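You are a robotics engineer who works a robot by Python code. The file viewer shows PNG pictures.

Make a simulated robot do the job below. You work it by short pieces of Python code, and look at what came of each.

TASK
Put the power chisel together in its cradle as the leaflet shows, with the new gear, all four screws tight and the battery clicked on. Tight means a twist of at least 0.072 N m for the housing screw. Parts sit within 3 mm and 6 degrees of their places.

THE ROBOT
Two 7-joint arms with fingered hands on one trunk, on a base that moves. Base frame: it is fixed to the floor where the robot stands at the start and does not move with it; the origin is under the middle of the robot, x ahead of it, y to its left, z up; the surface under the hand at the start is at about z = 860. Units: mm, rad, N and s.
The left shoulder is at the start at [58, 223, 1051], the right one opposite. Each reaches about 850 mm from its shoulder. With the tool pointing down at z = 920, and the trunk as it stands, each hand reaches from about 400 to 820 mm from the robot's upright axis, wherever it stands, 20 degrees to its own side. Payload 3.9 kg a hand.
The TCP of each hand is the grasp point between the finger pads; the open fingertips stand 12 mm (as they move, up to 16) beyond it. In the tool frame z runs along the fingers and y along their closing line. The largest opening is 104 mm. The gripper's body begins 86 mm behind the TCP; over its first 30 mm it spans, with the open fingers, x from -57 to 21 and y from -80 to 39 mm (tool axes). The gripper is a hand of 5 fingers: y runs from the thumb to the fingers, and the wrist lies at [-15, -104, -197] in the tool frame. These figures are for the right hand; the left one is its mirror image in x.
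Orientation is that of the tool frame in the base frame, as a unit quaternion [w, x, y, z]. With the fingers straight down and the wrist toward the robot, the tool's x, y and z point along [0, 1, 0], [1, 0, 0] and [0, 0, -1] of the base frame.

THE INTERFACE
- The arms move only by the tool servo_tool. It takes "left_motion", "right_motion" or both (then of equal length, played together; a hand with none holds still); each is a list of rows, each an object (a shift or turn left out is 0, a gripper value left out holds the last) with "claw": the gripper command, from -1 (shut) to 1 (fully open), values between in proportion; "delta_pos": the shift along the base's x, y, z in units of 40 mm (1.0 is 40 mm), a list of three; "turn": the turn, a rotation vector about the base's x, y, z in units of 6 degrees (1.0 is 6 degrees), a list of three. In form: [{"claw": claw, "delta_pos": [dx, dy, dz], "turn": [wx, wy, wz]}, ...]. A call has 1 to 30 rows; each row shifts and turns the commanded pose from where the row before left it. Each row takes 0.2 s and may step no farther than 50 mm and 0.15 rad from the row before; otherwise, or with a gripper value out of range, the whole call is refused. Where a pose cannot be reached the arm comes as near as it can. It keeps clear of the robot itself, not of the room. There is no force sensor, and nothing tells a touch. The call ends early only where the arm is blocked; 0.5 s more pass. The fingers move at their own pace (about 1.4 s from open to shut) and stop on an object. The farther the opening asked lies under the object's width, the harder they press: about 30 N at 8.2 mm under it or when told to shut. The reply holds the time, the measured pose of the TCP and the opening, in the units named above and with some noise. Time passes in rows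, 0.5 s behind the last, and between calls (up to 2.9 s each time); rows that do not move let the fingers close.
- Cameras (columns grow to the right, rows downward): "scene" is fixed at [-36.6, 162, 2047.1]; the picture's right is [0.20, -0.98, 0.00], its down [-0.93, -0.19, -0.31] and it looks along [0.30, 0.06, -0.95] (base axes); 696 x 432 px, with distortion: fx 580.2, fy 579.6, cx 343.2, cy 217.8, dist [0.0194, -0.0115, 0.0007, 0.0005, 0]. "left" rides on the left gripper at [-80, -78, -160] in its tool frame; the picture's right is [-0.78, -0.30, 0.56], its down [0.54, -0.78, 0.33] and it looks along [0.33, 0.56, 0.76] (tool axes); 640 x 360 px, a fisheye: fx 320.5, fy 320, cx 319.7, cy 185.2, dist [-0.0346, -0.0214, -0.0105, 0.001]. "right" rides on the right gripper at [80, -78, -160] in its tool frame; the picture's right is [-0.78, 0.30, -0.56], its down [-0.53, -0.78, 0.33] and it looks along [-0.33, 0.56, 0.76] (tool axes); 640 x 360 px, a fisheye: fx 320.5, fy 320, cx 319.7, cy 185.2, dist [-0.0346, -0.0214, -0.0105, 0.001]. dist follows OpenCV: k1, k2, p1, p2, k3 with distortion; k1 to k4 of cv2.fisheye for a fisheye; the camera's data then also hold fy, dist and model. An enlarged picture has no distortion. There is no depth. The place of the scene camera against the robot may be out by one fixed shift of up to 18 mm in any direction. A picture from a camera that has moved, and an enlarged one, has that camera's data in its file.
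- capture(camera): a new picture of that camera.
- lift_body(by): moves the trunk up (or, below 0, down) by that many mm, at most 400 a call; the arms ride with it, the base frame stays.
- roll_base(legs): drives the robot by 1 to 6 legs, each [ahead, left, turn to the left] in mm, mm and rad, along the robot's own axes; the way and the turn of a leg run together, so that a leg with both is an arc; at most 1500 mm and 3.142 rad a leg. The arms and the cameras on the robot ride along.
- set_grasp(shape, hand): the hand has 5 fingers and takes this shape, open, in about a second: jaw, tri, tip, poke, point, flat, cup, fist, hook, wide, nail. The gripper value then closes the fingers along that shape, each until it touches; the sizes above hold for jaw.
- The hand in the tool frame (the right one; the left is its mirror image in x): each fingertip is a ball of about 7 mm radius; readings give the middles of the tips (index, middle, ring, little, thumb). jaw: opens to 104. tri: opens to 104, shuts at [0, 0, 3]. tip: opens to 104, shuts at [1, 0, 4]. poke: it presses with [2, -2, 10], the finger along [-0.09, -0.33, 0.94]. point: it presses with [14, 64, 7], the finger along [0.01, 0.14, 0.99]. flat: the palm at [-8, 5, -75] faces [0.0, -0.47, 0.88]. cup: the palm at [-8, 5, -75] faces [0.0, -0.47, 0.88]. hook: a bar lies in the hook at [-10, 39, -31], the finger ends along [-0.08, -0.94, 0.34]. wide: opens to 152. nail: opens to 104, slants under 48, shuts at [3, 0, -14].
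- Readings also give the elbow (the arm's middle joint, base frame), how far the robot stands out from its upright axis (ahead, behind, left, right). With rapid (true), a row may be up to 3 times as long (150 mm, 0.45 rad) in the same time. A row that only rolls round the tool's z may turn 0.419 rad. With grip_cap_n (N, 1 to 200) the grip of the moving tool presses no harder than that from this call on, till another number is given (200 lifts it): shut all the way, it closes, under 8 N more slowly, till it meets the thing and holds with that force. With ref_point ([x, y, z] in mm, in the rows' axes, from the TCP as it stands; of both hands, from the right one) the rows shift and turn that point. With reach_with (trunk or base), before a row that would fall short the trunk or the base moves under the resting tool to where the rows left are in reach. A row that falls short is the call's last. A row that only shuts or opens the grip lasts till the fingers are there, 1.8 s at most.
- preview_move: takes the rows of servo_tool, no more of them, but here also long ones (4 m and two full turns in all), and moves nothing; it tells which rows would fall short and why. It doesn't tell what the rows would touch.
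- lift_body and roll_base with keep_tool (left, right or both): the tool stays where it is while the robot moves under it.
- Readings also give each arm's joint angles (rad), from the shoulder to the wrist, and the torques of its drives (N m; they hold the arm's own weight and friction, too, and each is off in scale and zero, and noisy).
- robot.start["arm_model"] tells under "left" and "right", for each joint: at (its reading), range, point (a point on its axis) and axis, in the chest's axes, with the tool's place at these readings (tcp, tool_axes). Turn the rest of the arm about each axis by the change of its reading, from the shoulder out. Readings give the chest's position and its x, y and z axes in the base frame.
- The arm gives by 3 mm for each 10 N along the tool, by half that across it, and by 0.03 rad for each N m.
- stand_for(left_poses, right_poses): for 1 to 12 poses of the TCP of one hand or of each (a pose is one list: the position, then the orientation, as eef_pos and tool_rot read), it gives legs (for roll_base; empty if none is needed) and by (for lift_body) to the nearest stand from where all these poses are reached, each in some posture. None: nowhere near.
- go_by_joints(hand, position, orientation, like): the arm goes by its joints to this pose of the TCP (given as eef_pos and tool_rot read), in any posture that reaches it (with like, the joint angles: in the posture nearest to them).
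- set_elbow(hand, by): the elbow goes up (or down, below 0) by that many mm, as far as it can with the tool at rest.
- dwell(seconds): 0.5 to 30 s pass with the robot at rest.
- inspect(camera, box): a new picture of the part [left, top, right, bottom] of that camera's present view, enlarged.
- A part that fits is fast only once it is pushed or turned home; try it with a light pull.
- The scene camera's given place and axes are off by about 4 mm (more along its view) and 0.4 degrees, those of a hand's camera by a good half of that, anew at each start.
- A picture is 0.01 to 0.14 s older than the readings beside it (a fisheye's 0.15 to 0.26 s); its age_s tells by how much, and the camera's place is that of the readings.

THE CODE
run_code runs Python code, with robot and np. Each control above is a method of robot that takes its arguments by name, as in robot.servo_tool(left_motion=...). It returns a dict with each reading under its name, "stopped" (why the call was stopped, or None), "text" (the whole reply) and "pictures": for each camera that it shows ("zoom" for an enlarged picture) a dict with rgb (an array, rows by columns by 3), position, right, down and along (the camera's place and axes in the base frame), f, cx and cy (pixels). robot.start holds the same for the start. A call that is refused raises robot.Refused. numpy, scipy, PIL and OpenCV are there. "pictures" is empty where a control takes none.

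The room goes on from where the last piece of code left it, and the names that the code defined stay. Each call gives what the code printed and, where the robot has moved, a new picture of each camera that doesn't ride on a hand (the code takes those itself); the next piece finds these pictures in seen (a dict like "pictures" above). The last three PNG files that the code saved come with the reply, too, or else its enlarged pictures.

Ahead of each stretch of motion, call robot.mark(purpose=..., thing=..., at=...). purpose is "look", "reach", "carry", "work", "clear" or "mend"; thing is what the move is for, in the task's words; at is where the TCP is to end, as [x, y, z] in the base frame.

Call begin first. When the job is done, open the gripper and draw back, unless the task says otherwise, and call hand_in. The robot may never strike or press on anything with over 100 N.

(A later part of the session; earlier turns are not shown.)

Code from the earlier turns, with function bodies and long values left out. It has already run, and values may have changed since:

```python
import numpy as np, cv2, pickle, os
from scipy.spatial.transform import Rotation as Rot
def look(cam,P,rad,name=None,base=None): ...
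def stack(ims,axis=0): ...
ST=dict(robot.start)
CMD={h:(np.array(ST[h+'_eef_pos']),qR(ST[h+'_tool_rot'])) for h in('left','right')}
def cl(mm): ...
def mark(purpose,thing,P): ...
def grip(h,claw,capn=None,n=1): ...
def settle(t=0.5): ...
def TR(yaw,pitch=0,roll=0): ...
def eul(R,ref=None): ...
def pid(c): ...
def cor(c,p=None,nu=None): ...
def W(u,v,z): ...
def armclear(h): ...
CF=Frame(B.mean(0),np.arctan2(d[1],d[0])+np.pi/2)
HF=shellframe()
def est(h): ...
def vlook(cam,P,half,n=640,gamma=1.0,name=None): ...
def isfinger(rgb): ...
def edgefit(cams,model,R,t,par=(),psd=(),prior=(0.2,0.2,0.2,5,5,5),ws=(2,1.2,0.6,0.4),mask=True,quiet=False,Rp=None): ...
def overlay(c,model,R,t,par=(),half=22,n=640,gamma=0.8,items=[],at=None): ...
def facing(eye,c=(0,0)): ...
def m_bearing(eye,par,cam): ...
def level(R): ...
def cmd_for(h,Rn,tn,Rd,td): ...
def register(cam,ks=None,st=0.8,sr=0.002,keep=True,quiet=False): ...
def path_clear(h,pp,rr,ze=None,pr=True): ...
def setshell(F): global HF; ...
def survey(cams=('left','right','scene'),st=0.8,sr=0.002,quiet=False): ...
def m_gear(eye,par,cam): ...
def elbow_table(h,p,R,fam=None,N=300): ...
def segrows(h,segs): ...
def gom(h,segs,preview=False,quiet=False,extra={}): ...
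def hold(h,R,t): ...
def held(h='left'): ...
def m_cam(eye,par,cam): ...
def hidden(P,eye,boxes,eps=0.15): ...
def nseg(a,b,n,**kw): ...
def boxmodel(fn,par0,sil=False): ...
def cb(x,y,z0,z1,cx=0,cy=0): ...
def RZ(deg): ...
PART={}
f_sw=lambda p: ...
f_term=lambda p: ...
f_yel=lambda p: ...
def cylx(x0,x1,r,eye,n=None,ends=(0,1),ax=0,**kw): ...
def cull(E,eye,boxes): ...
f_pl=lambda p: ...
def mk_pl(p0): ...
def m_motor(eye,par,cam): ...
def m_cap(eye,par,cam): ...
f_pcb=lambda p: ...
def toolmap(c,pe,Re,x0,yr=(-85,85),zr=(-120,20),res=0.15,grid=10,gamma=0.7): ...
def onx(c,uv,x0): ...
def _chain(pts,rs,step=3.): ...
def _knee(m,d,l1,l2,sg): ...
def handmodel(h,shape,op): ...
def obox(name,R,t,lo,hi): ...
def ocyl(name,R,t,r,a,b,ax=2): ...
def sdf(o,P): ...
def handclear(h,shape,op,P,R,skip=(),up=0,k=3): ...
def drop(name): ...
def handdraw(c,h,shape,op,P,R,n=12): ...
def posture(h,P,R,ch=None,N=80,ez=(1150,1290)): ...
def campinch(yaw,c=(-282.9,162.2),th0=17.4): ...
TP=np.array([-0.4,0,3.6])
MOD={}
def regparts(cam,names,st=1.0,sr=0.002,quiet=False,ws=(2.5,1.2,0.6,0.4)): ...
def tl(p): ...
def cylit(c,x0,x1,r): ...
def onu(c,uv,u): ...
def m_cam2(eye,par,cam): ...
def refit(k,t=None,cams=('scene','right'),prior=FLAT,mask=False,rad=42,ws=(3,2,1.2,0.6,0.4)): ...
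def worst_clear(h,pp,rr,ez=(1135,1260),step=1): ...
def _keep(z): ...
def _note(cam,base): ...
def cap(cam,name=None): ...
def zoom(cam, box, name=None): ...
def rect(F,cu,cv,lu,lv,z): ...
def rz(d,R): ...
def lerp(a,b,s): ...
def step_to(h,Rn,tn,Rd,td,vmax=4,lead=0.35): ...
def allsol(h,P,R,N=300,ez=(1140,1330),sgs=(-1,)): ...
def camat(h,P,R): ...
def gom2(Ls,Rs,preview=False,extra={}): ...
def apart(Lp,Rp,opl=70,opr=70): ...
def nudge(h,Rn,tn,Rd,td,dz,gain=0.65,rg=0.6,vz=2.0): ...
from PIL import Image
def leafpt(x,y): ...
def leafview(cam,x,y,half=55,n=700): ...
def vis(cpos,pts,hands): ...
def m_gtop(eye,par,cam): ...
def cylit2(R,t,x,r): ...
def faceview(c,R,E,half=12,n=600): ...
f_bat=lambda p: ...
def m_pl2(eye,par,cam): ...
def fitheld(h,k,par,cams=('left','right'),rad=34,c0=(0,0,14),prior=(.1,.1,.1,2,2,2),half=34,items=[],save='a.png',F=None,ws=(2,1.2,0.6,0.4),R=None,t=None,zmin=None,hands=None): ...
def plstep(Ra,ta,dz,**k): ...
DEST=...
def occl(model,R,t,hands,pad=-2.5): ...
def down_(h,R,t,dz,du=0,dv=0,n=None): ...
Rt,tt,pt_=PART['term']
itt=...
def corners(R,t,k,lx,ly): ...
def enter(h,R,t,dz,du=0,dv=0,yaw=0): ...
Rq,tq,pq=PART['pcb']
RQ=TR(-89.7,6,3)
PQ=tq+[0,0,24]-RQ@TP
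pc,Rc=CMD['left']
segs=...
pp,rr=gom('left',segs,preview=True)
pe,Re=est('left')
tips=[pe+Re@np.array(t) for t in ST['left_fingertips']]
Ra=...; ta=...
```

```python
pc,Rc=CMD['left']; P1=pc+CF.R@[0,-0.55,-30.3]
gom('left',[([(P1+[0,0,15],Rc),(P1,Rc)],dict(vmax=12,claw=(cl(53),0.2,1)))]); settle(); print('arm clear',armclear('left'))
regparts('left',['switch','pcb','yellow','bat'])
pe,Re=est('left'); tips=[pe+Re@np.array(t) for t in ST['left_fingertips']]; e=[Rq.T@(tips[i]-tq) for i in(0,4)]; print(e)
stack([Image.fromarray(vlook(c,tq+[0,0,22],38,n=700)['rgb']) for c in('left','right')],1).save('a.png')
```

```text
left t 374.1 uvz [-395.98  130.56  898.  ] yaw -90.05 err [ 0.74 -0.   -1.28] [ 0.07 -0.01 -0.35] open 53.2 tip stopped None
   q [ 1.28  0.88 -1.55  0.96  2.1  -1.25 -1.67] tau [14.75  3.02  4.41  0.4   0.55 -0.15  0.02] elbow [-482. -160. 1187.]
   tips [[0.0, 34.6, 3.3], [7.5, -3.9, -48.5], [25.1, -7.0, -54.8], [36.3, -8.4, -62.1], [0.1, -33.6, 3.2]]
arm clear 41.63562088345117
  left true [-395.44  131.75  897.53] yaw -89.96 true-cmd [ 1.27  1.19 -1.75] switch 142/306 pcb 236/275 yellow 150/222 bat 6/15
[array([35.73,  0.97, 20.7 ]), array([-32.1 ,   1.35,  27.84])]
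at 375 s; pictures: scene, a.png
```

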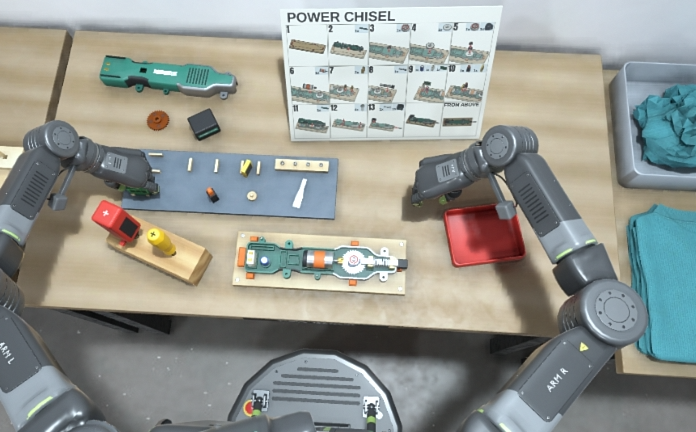

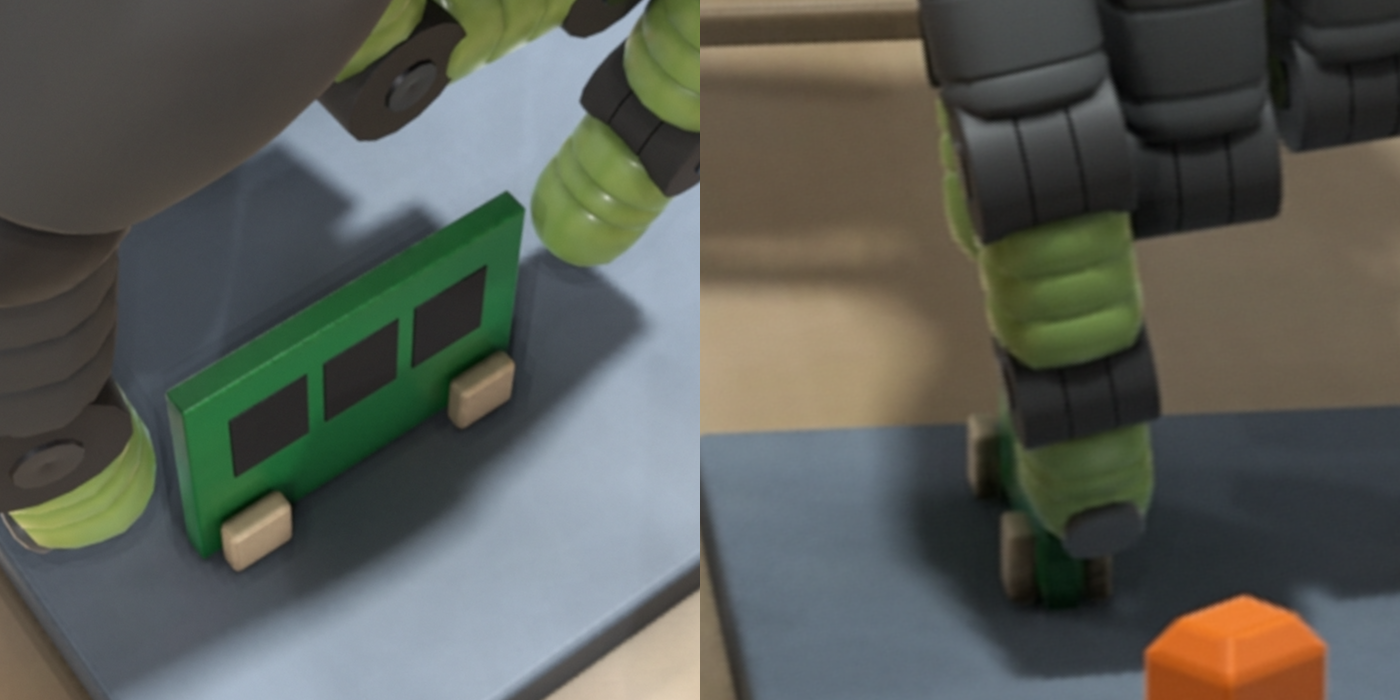

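```python
pc,Rc=CMD['left']; gom('left',[([(pc+CF.R@[-1.1,-0.8,-0.6],Rc)],dict(n=1))],quiet=True); settle()
regparts('left',['switch','pcb','yellow'])
pe,Re=est('left'); tips=[pe+Re@np.array(t) for t in ST['left_fingertips']]; e=[Rq.T@(tips[i]-tq) for i in(0,4)]; print(e)
if abs(e[0][1]+e[1][1])/2<0.8:
    grip('left',-1,5); settle(); regparts('left',['switch','pcb','yellow'])
    Ra,ta=fitheld('left','pcb',pq,cams=('left','right'),c0=(0,0,18),half=36,R=Rq,t=tq,F=CF,prior=(.1,.1,.1,1,1,1))
    pe,Re=est('left'); tips=[pe+Re@np.array(t) for t in ST['left_fingertips']]; print([Ra.T@(tips[i]-ta) for i in(0,4)])
```

```text
left true [-397.21  130.76  896.86] yaw -89.95 true-cmd [ 0.6   1.   -1.81] switch 130/296 pcb 203/260 yellow 138/222
[array([33.95, -0.  , 20.03]), array([-33.87,   0.36,  27.18])]
left t 377.1 uvz [-397.73  130.3   896.5 ] yaw -90.05 err [ 0.08  0.54 -2.18] [ 0.07 -0.01 -0.35] open 40.1 tip stopped None
   q [ 1.28  0.88 -1.54  0.96  2.1  -1.25 -1.68] tau [15.07  3.32  4.5   0.16  0.59 -0.2  -0.03] elbow [-488. -161. 1187.]
   tips [[-0.1, 27.0, 4.8], [7.5, -4.2, -52.5], [25.2, -6.3, -58.6], [35.9, -8.3, -64.7], [0.6, -28.3, 3.1]]
  left true [-395.74  130.98  896.21] yaw -89.94 true-cmd [ 2.07  1.22 -2.46] switch 98/316 pcb 115/194 yellow 110/219
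fit [-397.61  130.2   871.27] ypr [0.04 2.02 0.53] par [43.78  3.21 32.05] sd [0.14 0.6  0.29] [0.13 0.11 0.23 0.01 0.01 0.01] inliers ['158/185', '8/28']
   expected [-397.09  130.89  869.98] [ 0.26 -0.    0.22] -> found [-397.61  130.2   871.27] [0.04 2.02 0.53]
[array([27.6 ,  1.12, 18.35]), array([-27.46,   1.76,  23.86])]
at 378 s; pictures: scene, a.png
```

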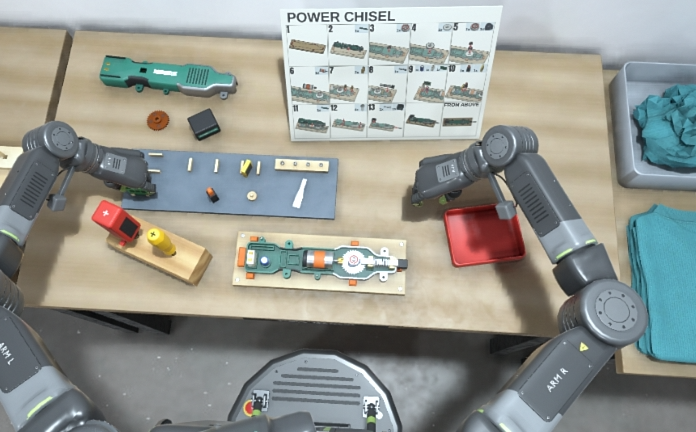

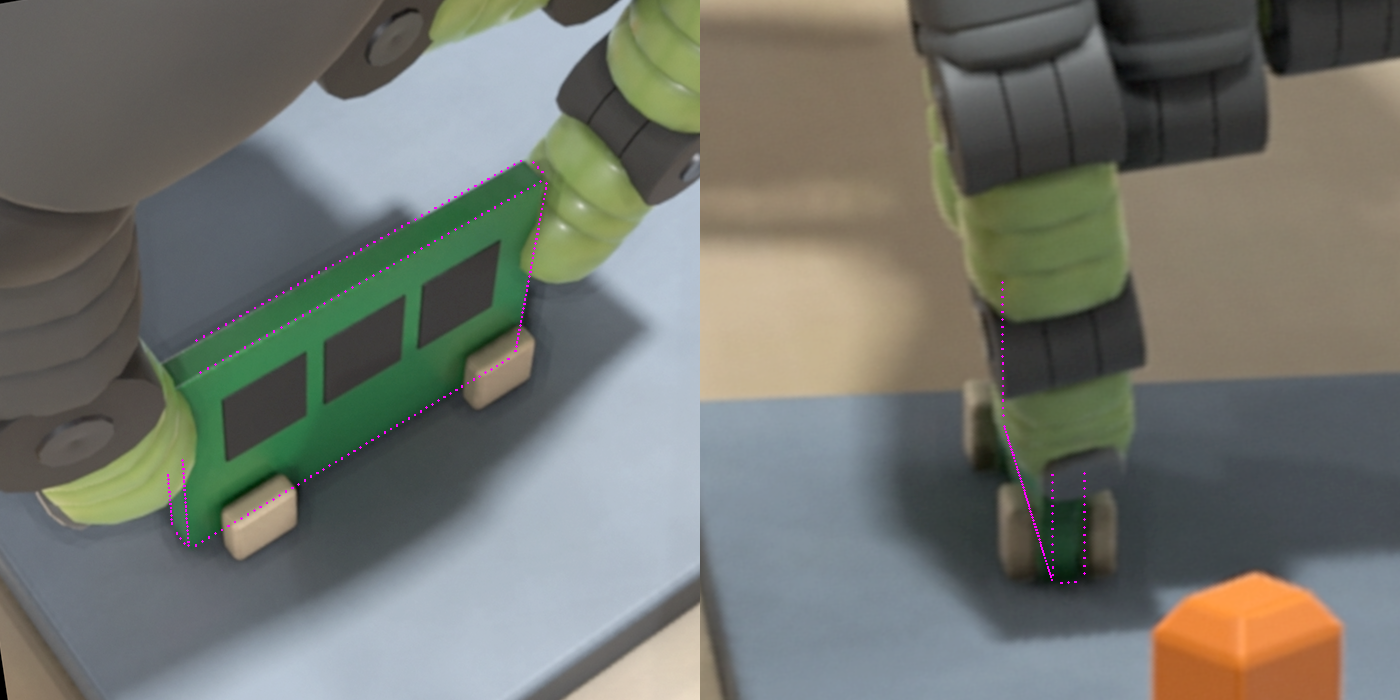

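```python
hold('left',Ra,ta); drop('pcb'); pc,Rc=CMD['left']
td=DEST['pcb']+[0,0,20]; P1,R1=cmd_for('left',Ra,ta,HF.R,td); print(CF.l(P1))
segs=[([(pc+[0,0,12],Rc)],dict(n=2,ease=False)),([(pc+[0,0,60],Rc),(W(-330,160,1005),Rc),(W(-190,150,1020),R1),(P1+[0,0,62]+CF.R@[-2,35,0],R1),(P1+[0,0,25],R1),(P1,R1)],dict(vmax=32,wmax=0.14))]
pp,rr=gom('left',segs,preview=True); o=path_clear('left',np.r_[pp,[P1-[0,0,20]]],np.r_[rr,[R1]]); w=worst_clear('left',pp,rr,ez=(1150,1260))
```

```text
[-122.23   20.49  928.95]
19 rows: every row is in reach
clr [ 44.  44.  44.  44.  53.  58.  62.  66.  70.  76.  87. 102. 103. 100.  96.  91.  83.  70.  55.  47.  35.] 
margin [0.75 0.74 0.74 0.72 0.67 0.65 0.64 0.66 0.69 0.72 0.76 0.79 0.83 0.89 0.94 0.84 0.73 0.66 0.67 0.68 0.71] 
elbow z [1188. 1191. 1194. 1200. 1214. 1223. 1228. 1231. 1233. 1235. 1236. 1237. 1237. 1237. 1236. 1235. 1231. 1224. 1213. 1208. 1199.] 
q end [ 1.37  0.77 -1.75  1.8   1.68 -0.79 -0.69]
worst clr [44. 44. 44. 44. 53. 58. 62. 56. 59. 55. 46. 42. 46. 49. 53. 49. 48. 54. 40. 33.]
at 378 s; pictures: scene
```

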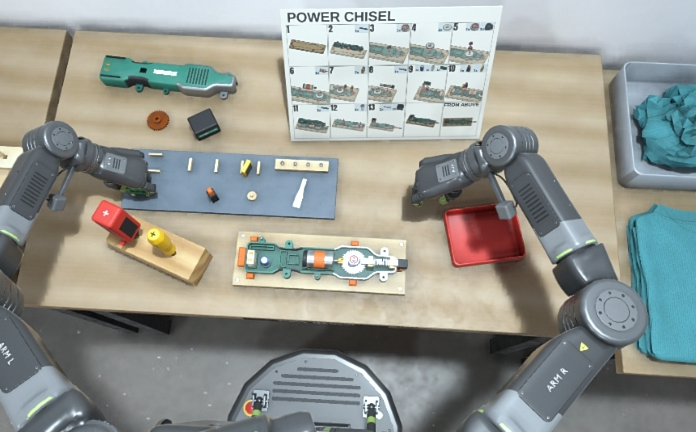

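```python
mark('carry','circuit board',P1-[0,0,19])
gom('left',segs); settle(); survey(); print(armclear('left'))
itq=[(rect(HF,-55,21,45.2,5.2,890),'cyan')]
Ra,ta=fitheld('left','pcb',pq,c0=(0,0,10),half=36,items=itq,ws=(3,2,1.2,0.6,0.4)); E=corners(Ra,ta,'pcb',44,3.2)
```

```text
left t 382.2 uvz [-119.97   19.79  927.1 ] yaw -90.24 err [ 2.26 -0.7  -1.85] [ 0.11 -0.03 -0.43] open 39.2 tip stopped None
   q [ 1.39  0.78 -1.72  1.83  1.68 -0.83 -0.66] tau [14.15  1.51  6.02  0.88  0.31  0.4  -0.06] elbow [-461. -133. 1204.]
   tips [[-0.1, 27.0, 4.8], [7.7, -3.8, -55.5], [25.0, -3.7, -64.2], [36.8, -5.7, -69.1], [0.6, -28.3, 3.1]]
  left true [-121.09   20.57  927.32] yaw -90.08 true-cmd [ 1.14  0.08 -1.63] boltBL 0.03 boltFL 0.03 cHn 0.02 cFn 0.04 cFf 0.06
  right true [215.95 110.14 974.75] yaw 100.00 true-cmd [ 0.95  0.14 -0.25] boltBR 0.03 boltFR 0.01 cHn 0.02 cHf 0.02 cFn 0.00 cFf 0.01
  shell [-66.15  -0.35] -0.038 deg cHn 0.02 cHf 0.00 cFn 0.01 cFf 0.02
49.04683305281684
fit [-120.66   21.5   900.2 ] ypr [-1.02 -3.95  1.14] par [43.78  3.22 32.05] sd [0.37 0.68 0.34] [0.16 0.19 0.22 0.01 0.01 0.01] inliers ['68/73', '13/28']
   expected [-55.87  19.88 902.33] [-0.03 -0.17  0.01] -> found [-54.52  21.82 900.2 ] [-0.98 -3.95  1.14]
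corner errors [[0.52, 1.18, 17.15], [0.41, 0.43, 20.19], [0.46, 0.42, 20.25], [0.57, 1.18, 17.21]]
at 383 s; pictures: scene, a.png
```

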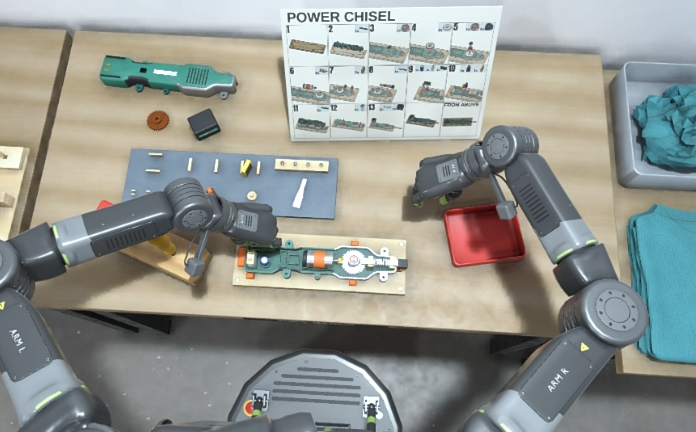

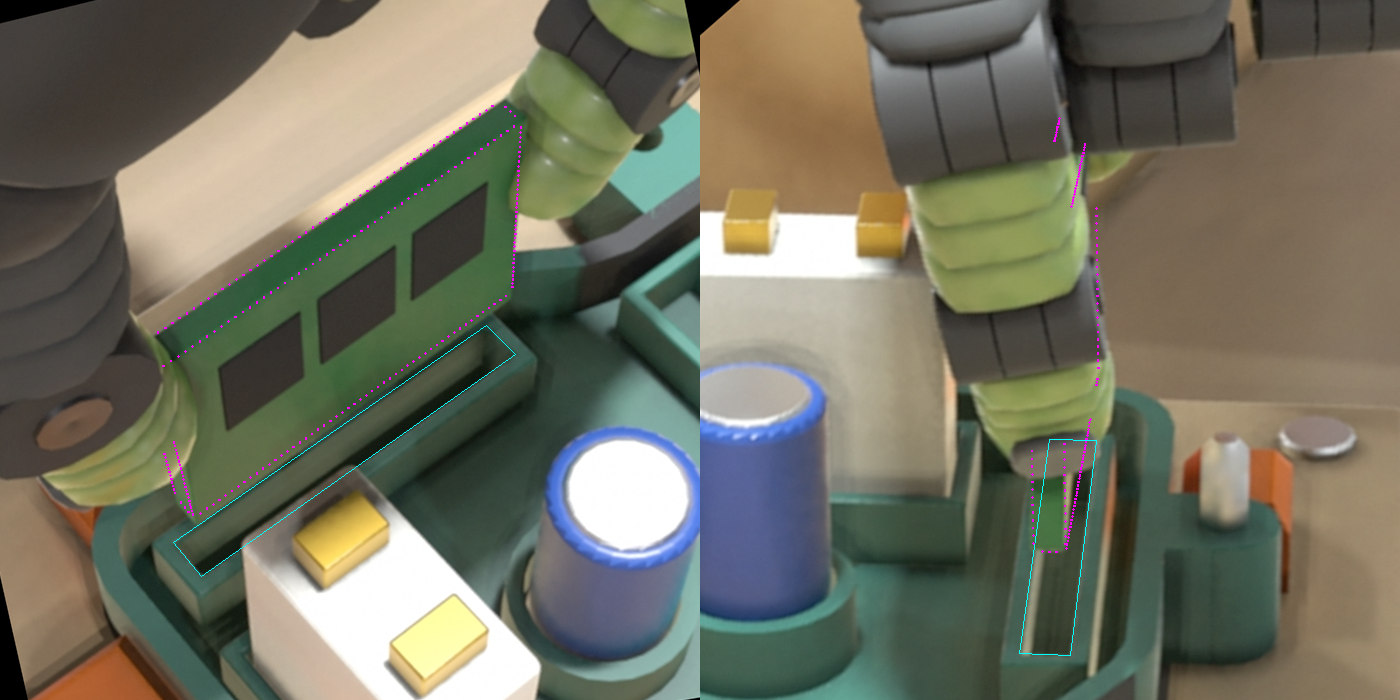

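```python
def m_pcb2(eye,par,cam):
    L,T,H=par; out=[]; sy=np.sign(eye[1]); sx=np.sign(eye[0])
    out.append(nseg([-L/2+1,sy*T/2,0],[L/2-1,sy*T/2,0],40))
    out.append(nseg([-L/2+3,sy*T/2,H],[L/2-3,sy*T/2,H],40,wt=0.6)); out.append(nseg([-L/2+3,-sy*T/2,H],[L/2-3,-sy*T/2,H],40))
    for s_ in(-1,1): out.append(nseg([sx*L/2,s_*T/2,0.5],[sx*L/2,s_*T/2,9],12))
    out.append(nseg([sx*L/2,-T/2+.4,0],[sx*L/2,T/2-.4,0],6)); out.append(nseg([-sx*L/2,sy*T/2,0.5],[-sx*L/2,sy*T/2,10],14))
    if cam=='right': out=out[3:6]+[nseg([L/2-14,T/2,0],[L/2-1,T/2,0],12)]
    return out
def fitpcb(R,t,ws=(2,1.2,0.6,0.4),zmin=None,cams=('left','right')):
    C=t+R@[0,0,10]; cs=[cor(look(c,C,38)) for c in cams]
    def m(eye,par,cam):
        E=m_pcb2(eye,par,cam)
        if zmin is None: return E
        out=[]
        for e,e0 in zip(E,m_pcb2(eye,pq,cam)):
            ok=(e0['P']@R.T+t)[:,2]>zmin
            if ok.sum()>1: out.append({a:(v[ok] if a in('P','T','N') else v) for a,v in e.items()})
        return out
    Ra,ta,_=edgefit(cs,m,R,t,pq,psd=[.01]*3,prior=(.06,.06,.06,1.5,1.5,1.5),ws=ws,mask=False)
    print('   expected',HF.l(t),eul(R,HF.R),'-> found',HF.l(ta),eul(Ra,HF.R))
    stack([overlay(c,m,Ra,ta,pq,half=30,n=700,at=C,items=itq) for c in cs],1).save('a.png'); corners(Ra,ta,'pcb',44,3.2); return Ra,ta
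Rh,th=held('left')
Ra,ta=fitpcb(HF.R@Rot.from_euler('y',-2,degrees=True).as_matrix(),HF.w([-54.8,21.2,900.3]))
```

```text
fit [-121.16   20.79  900.07] ypr [ 0.1  -2.09 -0.32] par [43.79  3.22 32.05] sd [0.13 0.57 0.27] [0.13 0.1  0.23 0.01 0.01 0.01] inliers ['150/164', '28/42']
   expected [-54.8  21.2 900.3] [ 0. -2. -0.] -> found [-55.02  21.1  900.07] [ 0.14 -2.09 -0.32]
corner errors [[0.01, 0.03, 17.78], [-0.02, 0.14, 19.38], [-0.03, 0.14, 19.36], [0.0, 0.03, 17.76]]
at 383 s; pictures: a.png
```

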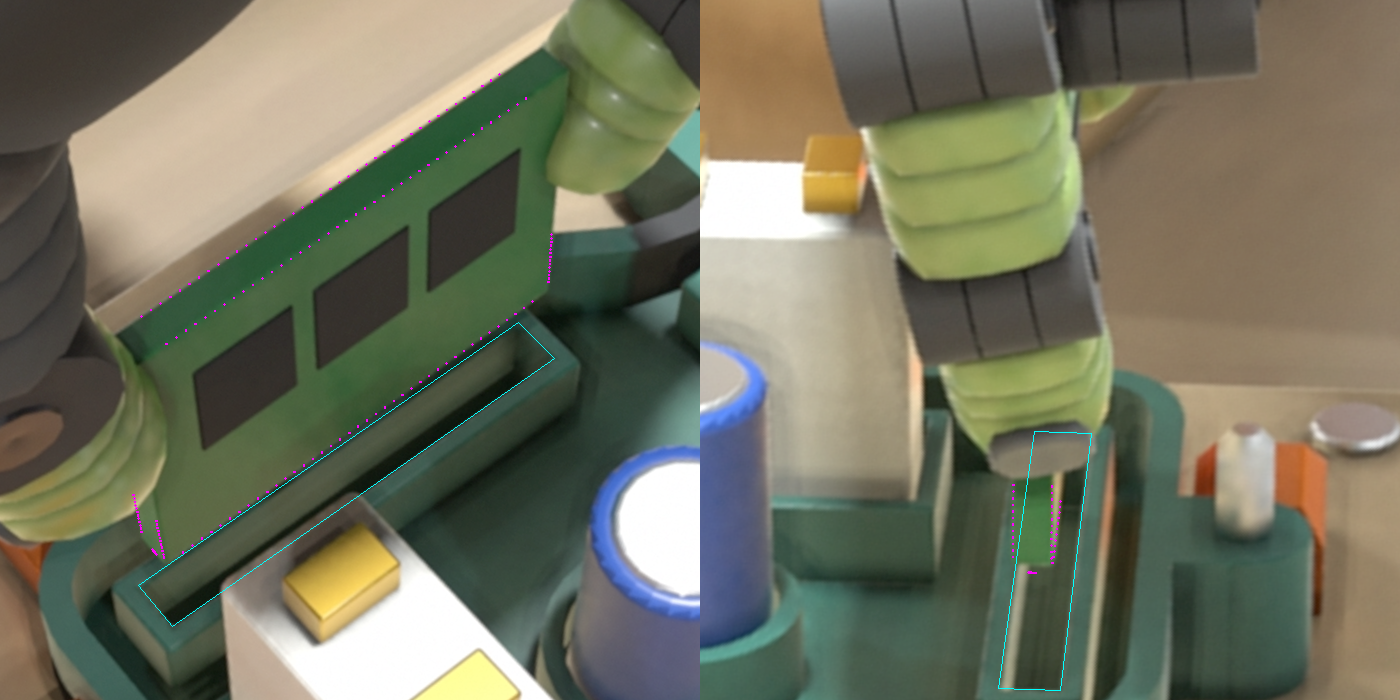

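```python
Rb_=HF.R@Rot.from_euler('ZYX',[-0.4,-3,0.3],degrees=True).as_matrix()
Ra,ta=fitpcb(Rb_,HF.w([-54.8,21.4,900.4]),ws=(1.0,0.6,0.4))
c=cor(look('scene',ta+[0,0,10],34)); overlay(c,MOD['pcb'],Ra,ta,pq,half=32,n=800,at=ta+[0,0,10],items=itq).save('b.png')
```

```text
fit [-121.14   20.78  900.17] ypr [ 0.14 -2.05 -0.28] par [43.78  3.22 32.05] sd [0.13 0.57 0.26] [0.12 0.1  0.23 0.01 0.01 0.01] inliers ['154/164', '26/42']
   expected [-54.8  21.4 900.4] [-0.4 -3.   0.3] -> found [-55.    21.1  900.17] [ 0.18 -2.05 -0.28]
corner errors [[0.03, 0.01, 17.89], [0.0, 0.15, 19.47], [-0.01, 0.15, 19.45], [0.02, 0.01, 17.88]]
at 383 s; pictures: a.png, b.png
```

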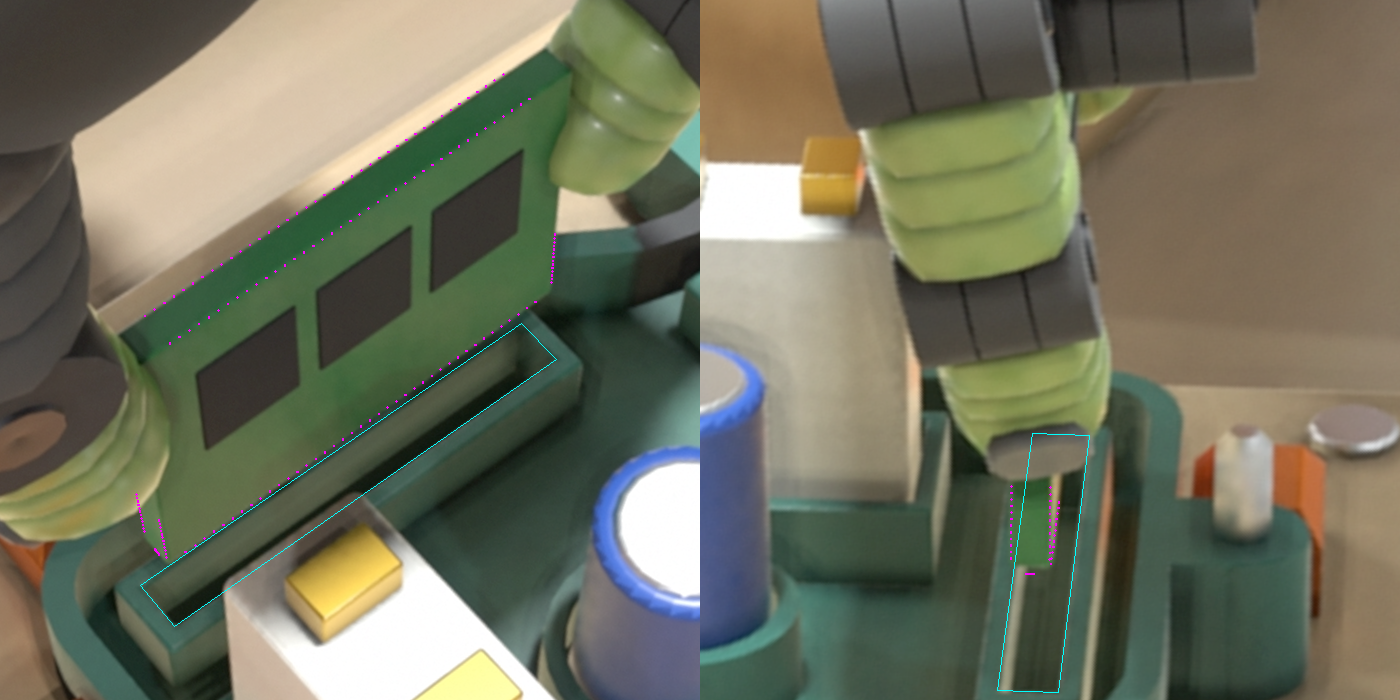

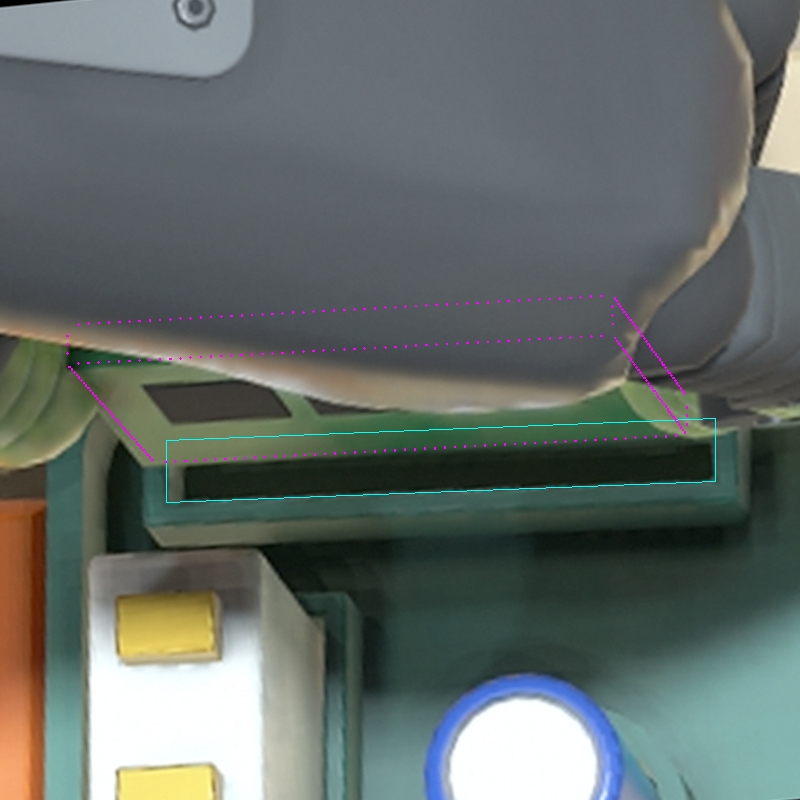

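```python
_m2=m_pcb2
def m_pcb2(eye,par,cam):
    L,T,H=par
    if cam=='scene': return [nseg([-L/2+1,-T/2,0],[L/2-6,-T/2,0],40),nseg([-L/2,-T/2,1],[-L/2,-T/2,14],20)]
    E=_m2(eye,par,cam)
    if cam=='right': E[2]=nseg([L/2,-T/2+.4,0],[L/2,T/2-.4,0],14,ch=None) if False else nseg([L/2,-T/2+.4,0],[L/2,T/2-.4,0],14)
    return E
Ra,ta=fitpcb(Ra,ta+CF.R@[-0.45,-0.45,0.9],ws=(0.8,0.5,0.4),cams=('left','right','scene'))
```

```text
fit [-121.73   20.32  901.13] ypr [ 0.77 -0.86 -0.1 ] par [43.79  3.22 32.05] sd [0.11 0.35 0.15] [0.06 0.05 0.11 0.01 0.01 0.01] inliers ['145/164', '21/50', '51/60']
   expected [-55.45  20.65 901.07] [ 0.18 -2.05 -0.28] -> found [-55.59  20.63 901.13] [ 0.81 -0.86 -0.1 ]
corner errors [[-0.55, -0.69, 19.3], [-0.56, -0.07, 19.96], [-0.6, -0.07, 19.95], [-0.59, -0.69, 19.29]]
at 383 s; pictures: none, as the robot has not moved
```

View a.png

```text
The path a.png is not an absolute path, it should start with `/`. Maybe you meant /a.png?
```

```python
I=Image.open('a.png'); I.resize((1800,600)).save('b.png')
```

```text
at 383 s; pictures: b.png
```

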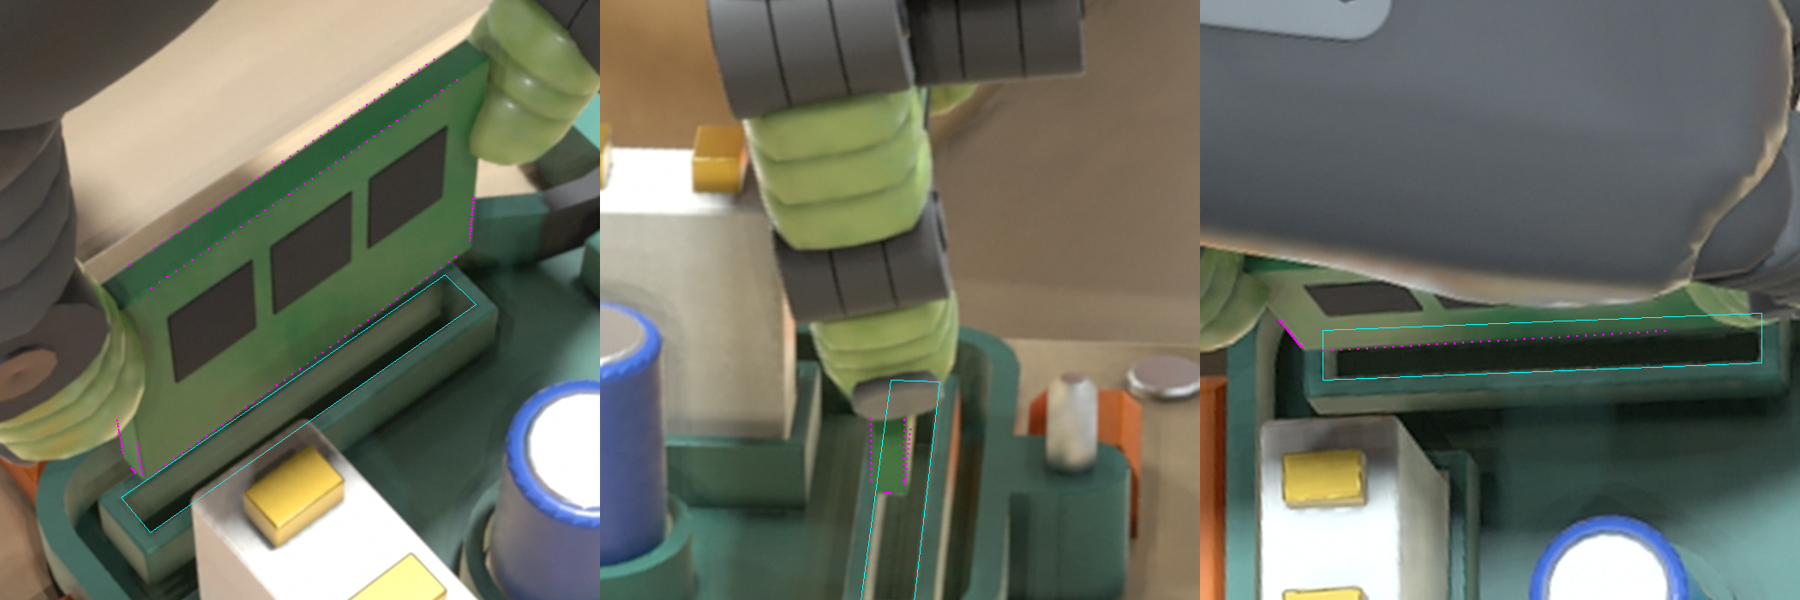

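```python
nudge('left',Ra,ta,HF.R,DEST['pcb'],9.3,gain=0.6,rg=0.7,vz=4); print(armclear('left'))
Ra,ta=fitpcb(*held('left'),ws=(1.5,0.8,0.5,0.4),cams=('left','right','scene')); Image.open('a.png').resize((1800,600)).save('b.png')
```

```text
44.39739004526088
fit [-121.74   20.84  892.29] ypr [ 0.31 -0.27  0.21] par [43.79  3.22 32.05] sd [0.14 0.41 0.14] [0.07 0.04 0.13 0.01 0.01 0.01] inliers ['101/164', '41/50', '60/60']
   expected [-55.77  20.78 892.62] [ 0.31 -0.35 -0.14] -> found [-55.6   21.15 892.29] [ 0.35 -0.27  0.21]
corner errors [[-0.58, 0.0, 10.68], [-0.58, 0.27, 10.89], [-0.6, 0.27, 10.9], [-0.6, 0.0, 10.69]]
at 384 s; pictures: scene, b.png
```

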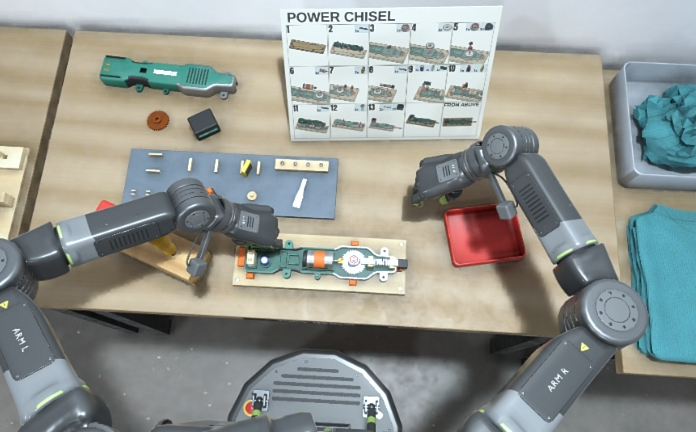

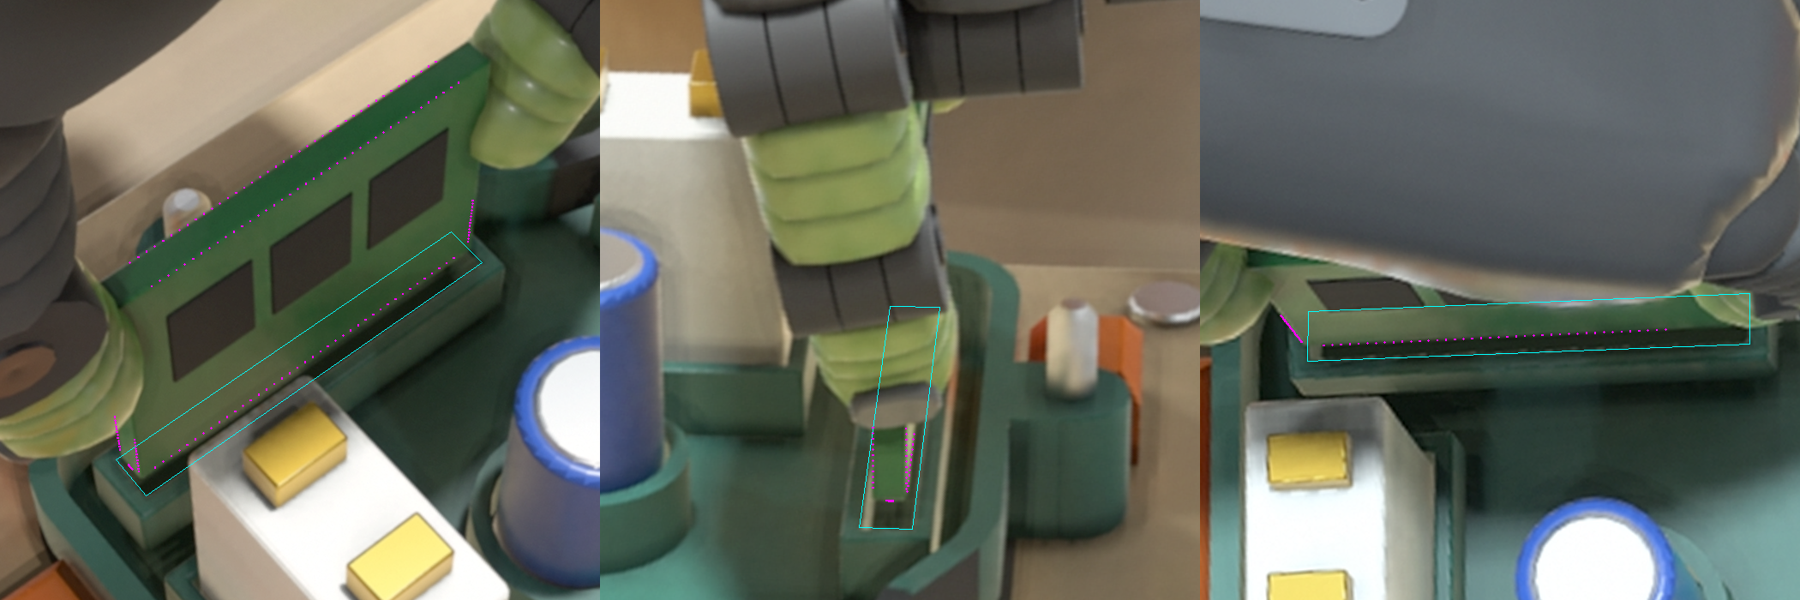

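```python
enter('left',Ra,ta,0.9,du=0.5,dv=-0.05) if False else None
hold('left',Ra,ta); pc,Rc=CMD['left']; gom('left',[([(pc+CF.R@[0.5,-0.05,-0.8],Rc)],dict(n=1))],quiet=True); settle(); survey(quiet=True)
Ra,ta=fitpcb(*held('left'),ws=(1.5,0.8,0.5,0.4),cams=('left','right','scene')); E=corners(Ra,ta,'pcb',44,3.2)
if np.abs(E[:,:2]).max()<0.42:
    down_('left',Ra,ta,4.3); Ra,ta=fitpcb(*held('left'),ws=(2.5,1.5,0.8,0.5,0.4),zmin=891.5,cams=('left','right','scene'))
Image.open('a.png').resize((1800,600)).save('b.png')
```

```text
fit [-121.29   21.44  891.42] ypr [-1.13 -0.26 -0.05] par [43.79  3.22 32.05] sd [0.11 0.34 0.13] [0.06 0.04 0.11 0.01 0.01 0.01] inliers ['141/164', '47/50', '59/60']
   expected [-55.25  21.31 891.4 ] [ 0.36 -0.26  0.16] -> found [-55.15  21.77 891.42] [-1.09 -0.26 -0.05]
corner errors [[-0.16, 1.16, 9.82], [-0.17, 0.32, 10.02], [-0.11, 0.32, 10.02], [-0.1, 1.16, 9.82]]
corner errors [[-0.16, 1.16, 9.82], [-0.17, 0.32, 10.02], [-0.11, 0.32, 10.02], [-0.1, 1.16, 9.82]]
at 385 s; pictures: scene, b.png
```

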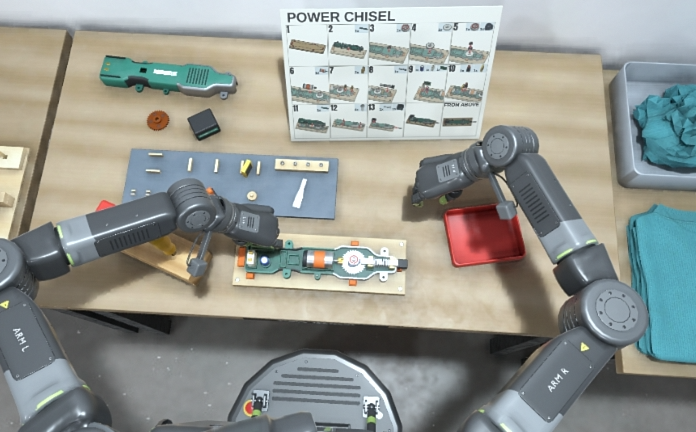

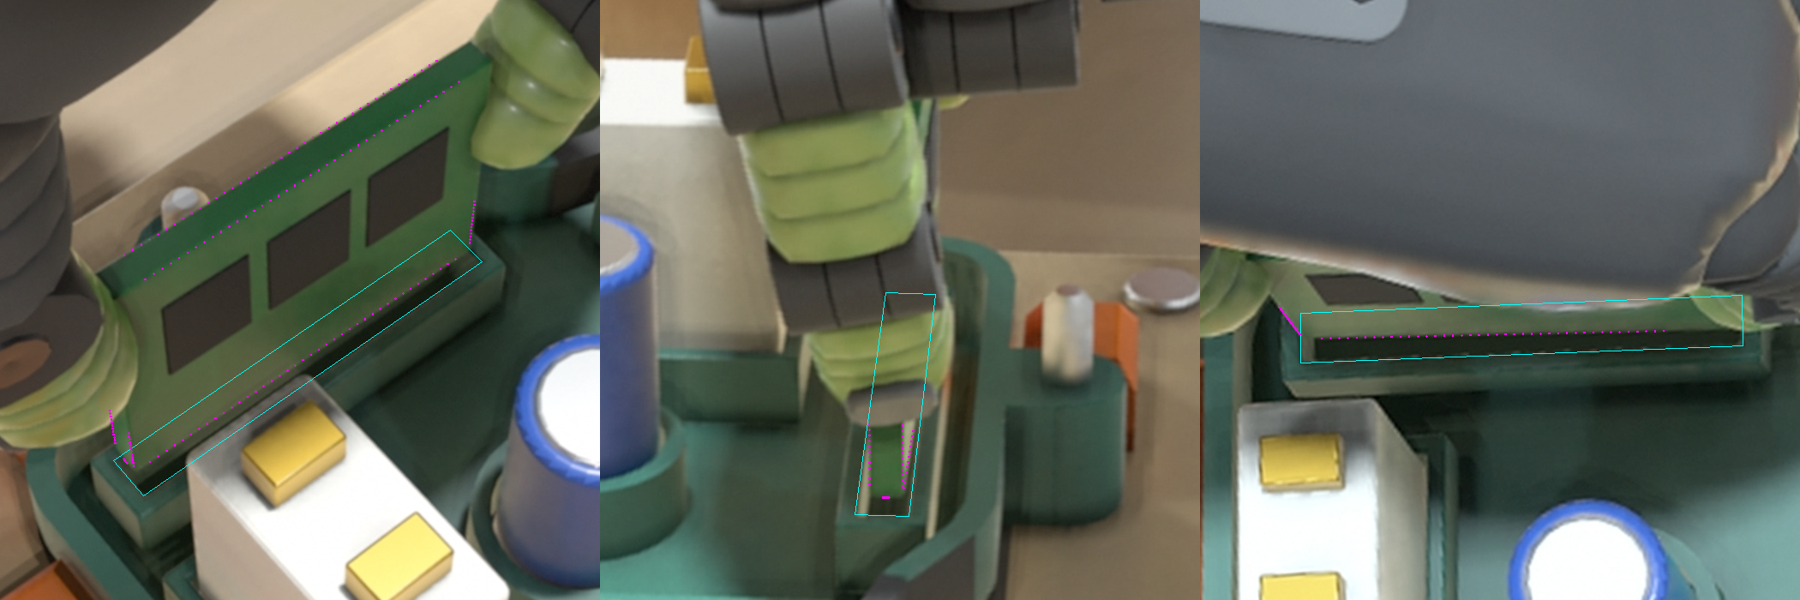

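```python
enter('left',Ra,ta,4.2,du=0.1,dv=-0.48,yaw=0.5)
Ra,ta=fitpcb(*held('left'),ws=(2.5,1.5,0.8,0.5,0.4),zmin=891.5,cams=('left','right','scene'))
Image.open('a.png').resize((1800,600)).save('b.png'); print(ST['left_fingertips'])
```

```text
fit [-120.88   20.86  887.52] ypr [-0.32  0.17 -1.68] par [43.78  3.22 32.05] sd [1.11 0.53 0.2 ] [0.1  0.18 0.75 0.01 0.01 0.01] inliers ['85/103', '16/16', '11/16']
   expected [-54.61  21.82 887.63] [-0.6  -0.25 -0.08] -> found [-54.74  21.18 887.52] [-0.29  0.17 -1.68]
corner errors [[0.27, 0.27, 6.14], [0.26, 0.05, 6.0], [0.28, 0.05, 5.91], [0.28, 0.26, 6.04]]
[[-0.1, 27.0, 4.8], [7.7, -3.8, -55.5], [25.0, -3.7, -64.2], [36.8, -5.7, -69.1], [1.7, -27.6, 2.9]]
at 387 s; pictures: scene, b.png
```

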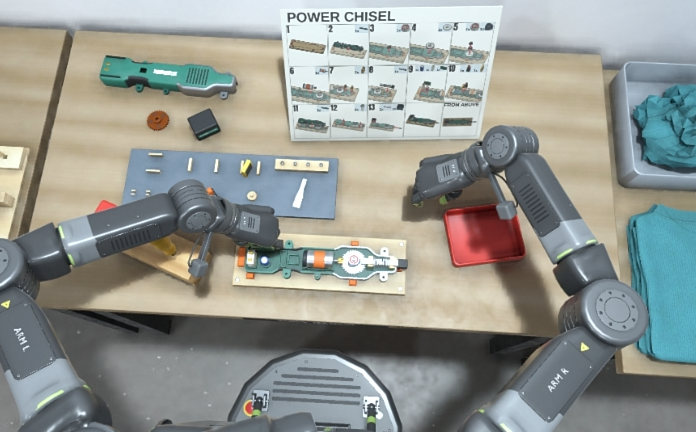

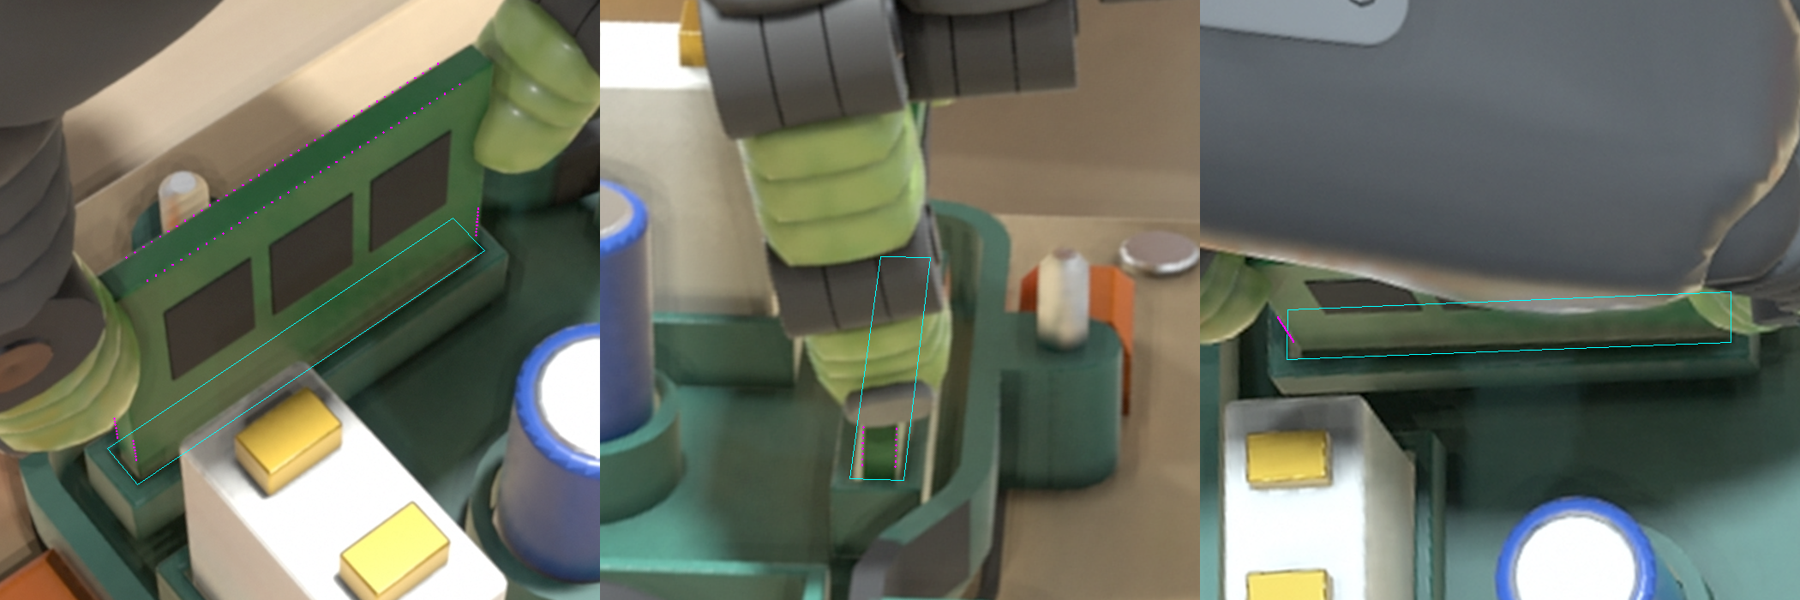

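```python
hold('left',Ra,ta); pc,Rc=CMD['left']; gom('left',[([(pc+CF.R@[-0.1,-0.3,-5.3],Rc)],dict(n=3,ease=False))],quiet=True); settle(); survey(quiet=True)
Ra,ta=fitpcb(*held('left'),ws=(1.5,0.8,0.5,0.4),zmin=891.5,cams=('left','right','scene')); print(armclear('left'))
PART['pcb']=(HF.R.copy(),DEST['pcb'].copy(),pq); obox('pcb',HF.R,DEST['pcb'],[-22.3,-2.3,0],[22.3,2.3,32.3])
Ry,ty,py=PART['yellow']
RY=TR(-20.5,0,5); PY=ty+[0,0,24]-RY@TP; print(handclear('left','tip',44,PY,RY,skip=('yellow',),up=30)); allsol('left',PY,RY,ez=(1110,1260))
R=TR(0,0,5); P=DEST['yellow']+[0,0,24]-R@TP; print('   place',handclear('left','tip',40,P,R,up=30,k=2)); allsol('left',P,R,ez=(1110,1260))
pc,Rc=CMD['left']
segs=[([(pc+[0,0,16],Rc)],dict(n=1,ease=False)),([(pc+[0,0,50],Rc),(W(-130,110,990),TR(-60,4,4)),(PY+[0,0,62]+CF.R@[4,-8,0],TR(-24,0,5)),(PY+[0,0,34],RY)],dict(vmax=34,wmax=0.14,claw=(cl(44),0.3,0.8)))]
pp,rr=gom('left',segs,preview=True); path_clear('left',np.r_[pp,[PY]],np.r_[rr,[RY]]); worst_clear('left',pp,rr,ez=(1150,1260));
```

```text
fit [-121.23   19.69  881.74] ypr [ 0.16  0.71 -1.07] par [43.78  3.22 32.05] sd [1.64 2.84 1.73] [0.6  1.04 1.21 0.01 0.01 0.01] inliers ['68/80', '5/6']
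   expected [-55.12  20.11 881.73] [-0.29  0.16 -1.73] -> found [-55.09  19.99 881.74] [ 0.2   0.71 -1.07]
corner errors [[-0.07, -1.09, 0.54], [-0.08, -0.94, -0.0], [-0.09, -0.94, -0.06], [-0.08, -1.09, 0.48]]
38.10191008781827
[(11.1, 'strip1', 'index'), (13.5, 'strip2', 'thumb'), (24.7, 'peg', 'thumb')]
  elbow [-408. -130. 1110.] clr -5 margin 0.99 [ 1.02  0.59 -1.2   1.46  0.74 -1.01  0.51]
  elbow [-416. -116. 1151.] clr 2 margin 1.02 [ 1.19  0.62 -1.47  1.46  0.82 -0.9   0.65]
  elbow [-412.  -98. 1203.] clr 27 margin 0.74 [ 1.41  0.61 -1.82  1.46  0.91 -0.75  0.82]
  elbow [-392.  -82. 1256.] clr 53 margin 0.39 [ 1.62  0.52 -2.17  1.46  0.97 -0.57  1.02]
   place [(16.0, 'pcb', 'index'), (22.6, 'cap', 'thumb')]
  elbow [-377. -111. 1110.] clr 44 margin 0.33 [ 1.07  0.49 -1.57  2.1   0.42 -1.68  1.53]
  elbow [-373.  -89. 1156.] clr 45 margin 0.41 [ 1.26  0.47 -1.76  2.1   0.52 -1.6   1.69]
  elbow [-361.  -73. 1198.] clr 67 margin 0.41 [ 1.41  0.43 -1.93  2.1   0.6  -1.51  1.83]
13 rows: every row is in reach
clr [36. 46. 57. 75. 83. 88. 91. 91. 88. 83. 76. 67. 53. 46. 23.] 
margin [0.71 0.69 0.67 0.64 0.65 0.71 0.78 0.82 0.84 0.83 0.82 0.82 0.82 0.81 0.8 ] 
elbow z [1198. 1205. 1213. 1225. 1232. 1238. 1241. 1243. 1243. 1240. 1236. 1229. 1219. 1213. 1195.] 
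q end [ 1.38  0.61 -1.77  1.46  0.9  -0.77  0.79]
worst clr [26. 34. 43. 55. 54. 51. 48. 45. 42. 39. 34. 36. 22. 22.]
at 388 s; pictures: scene
```

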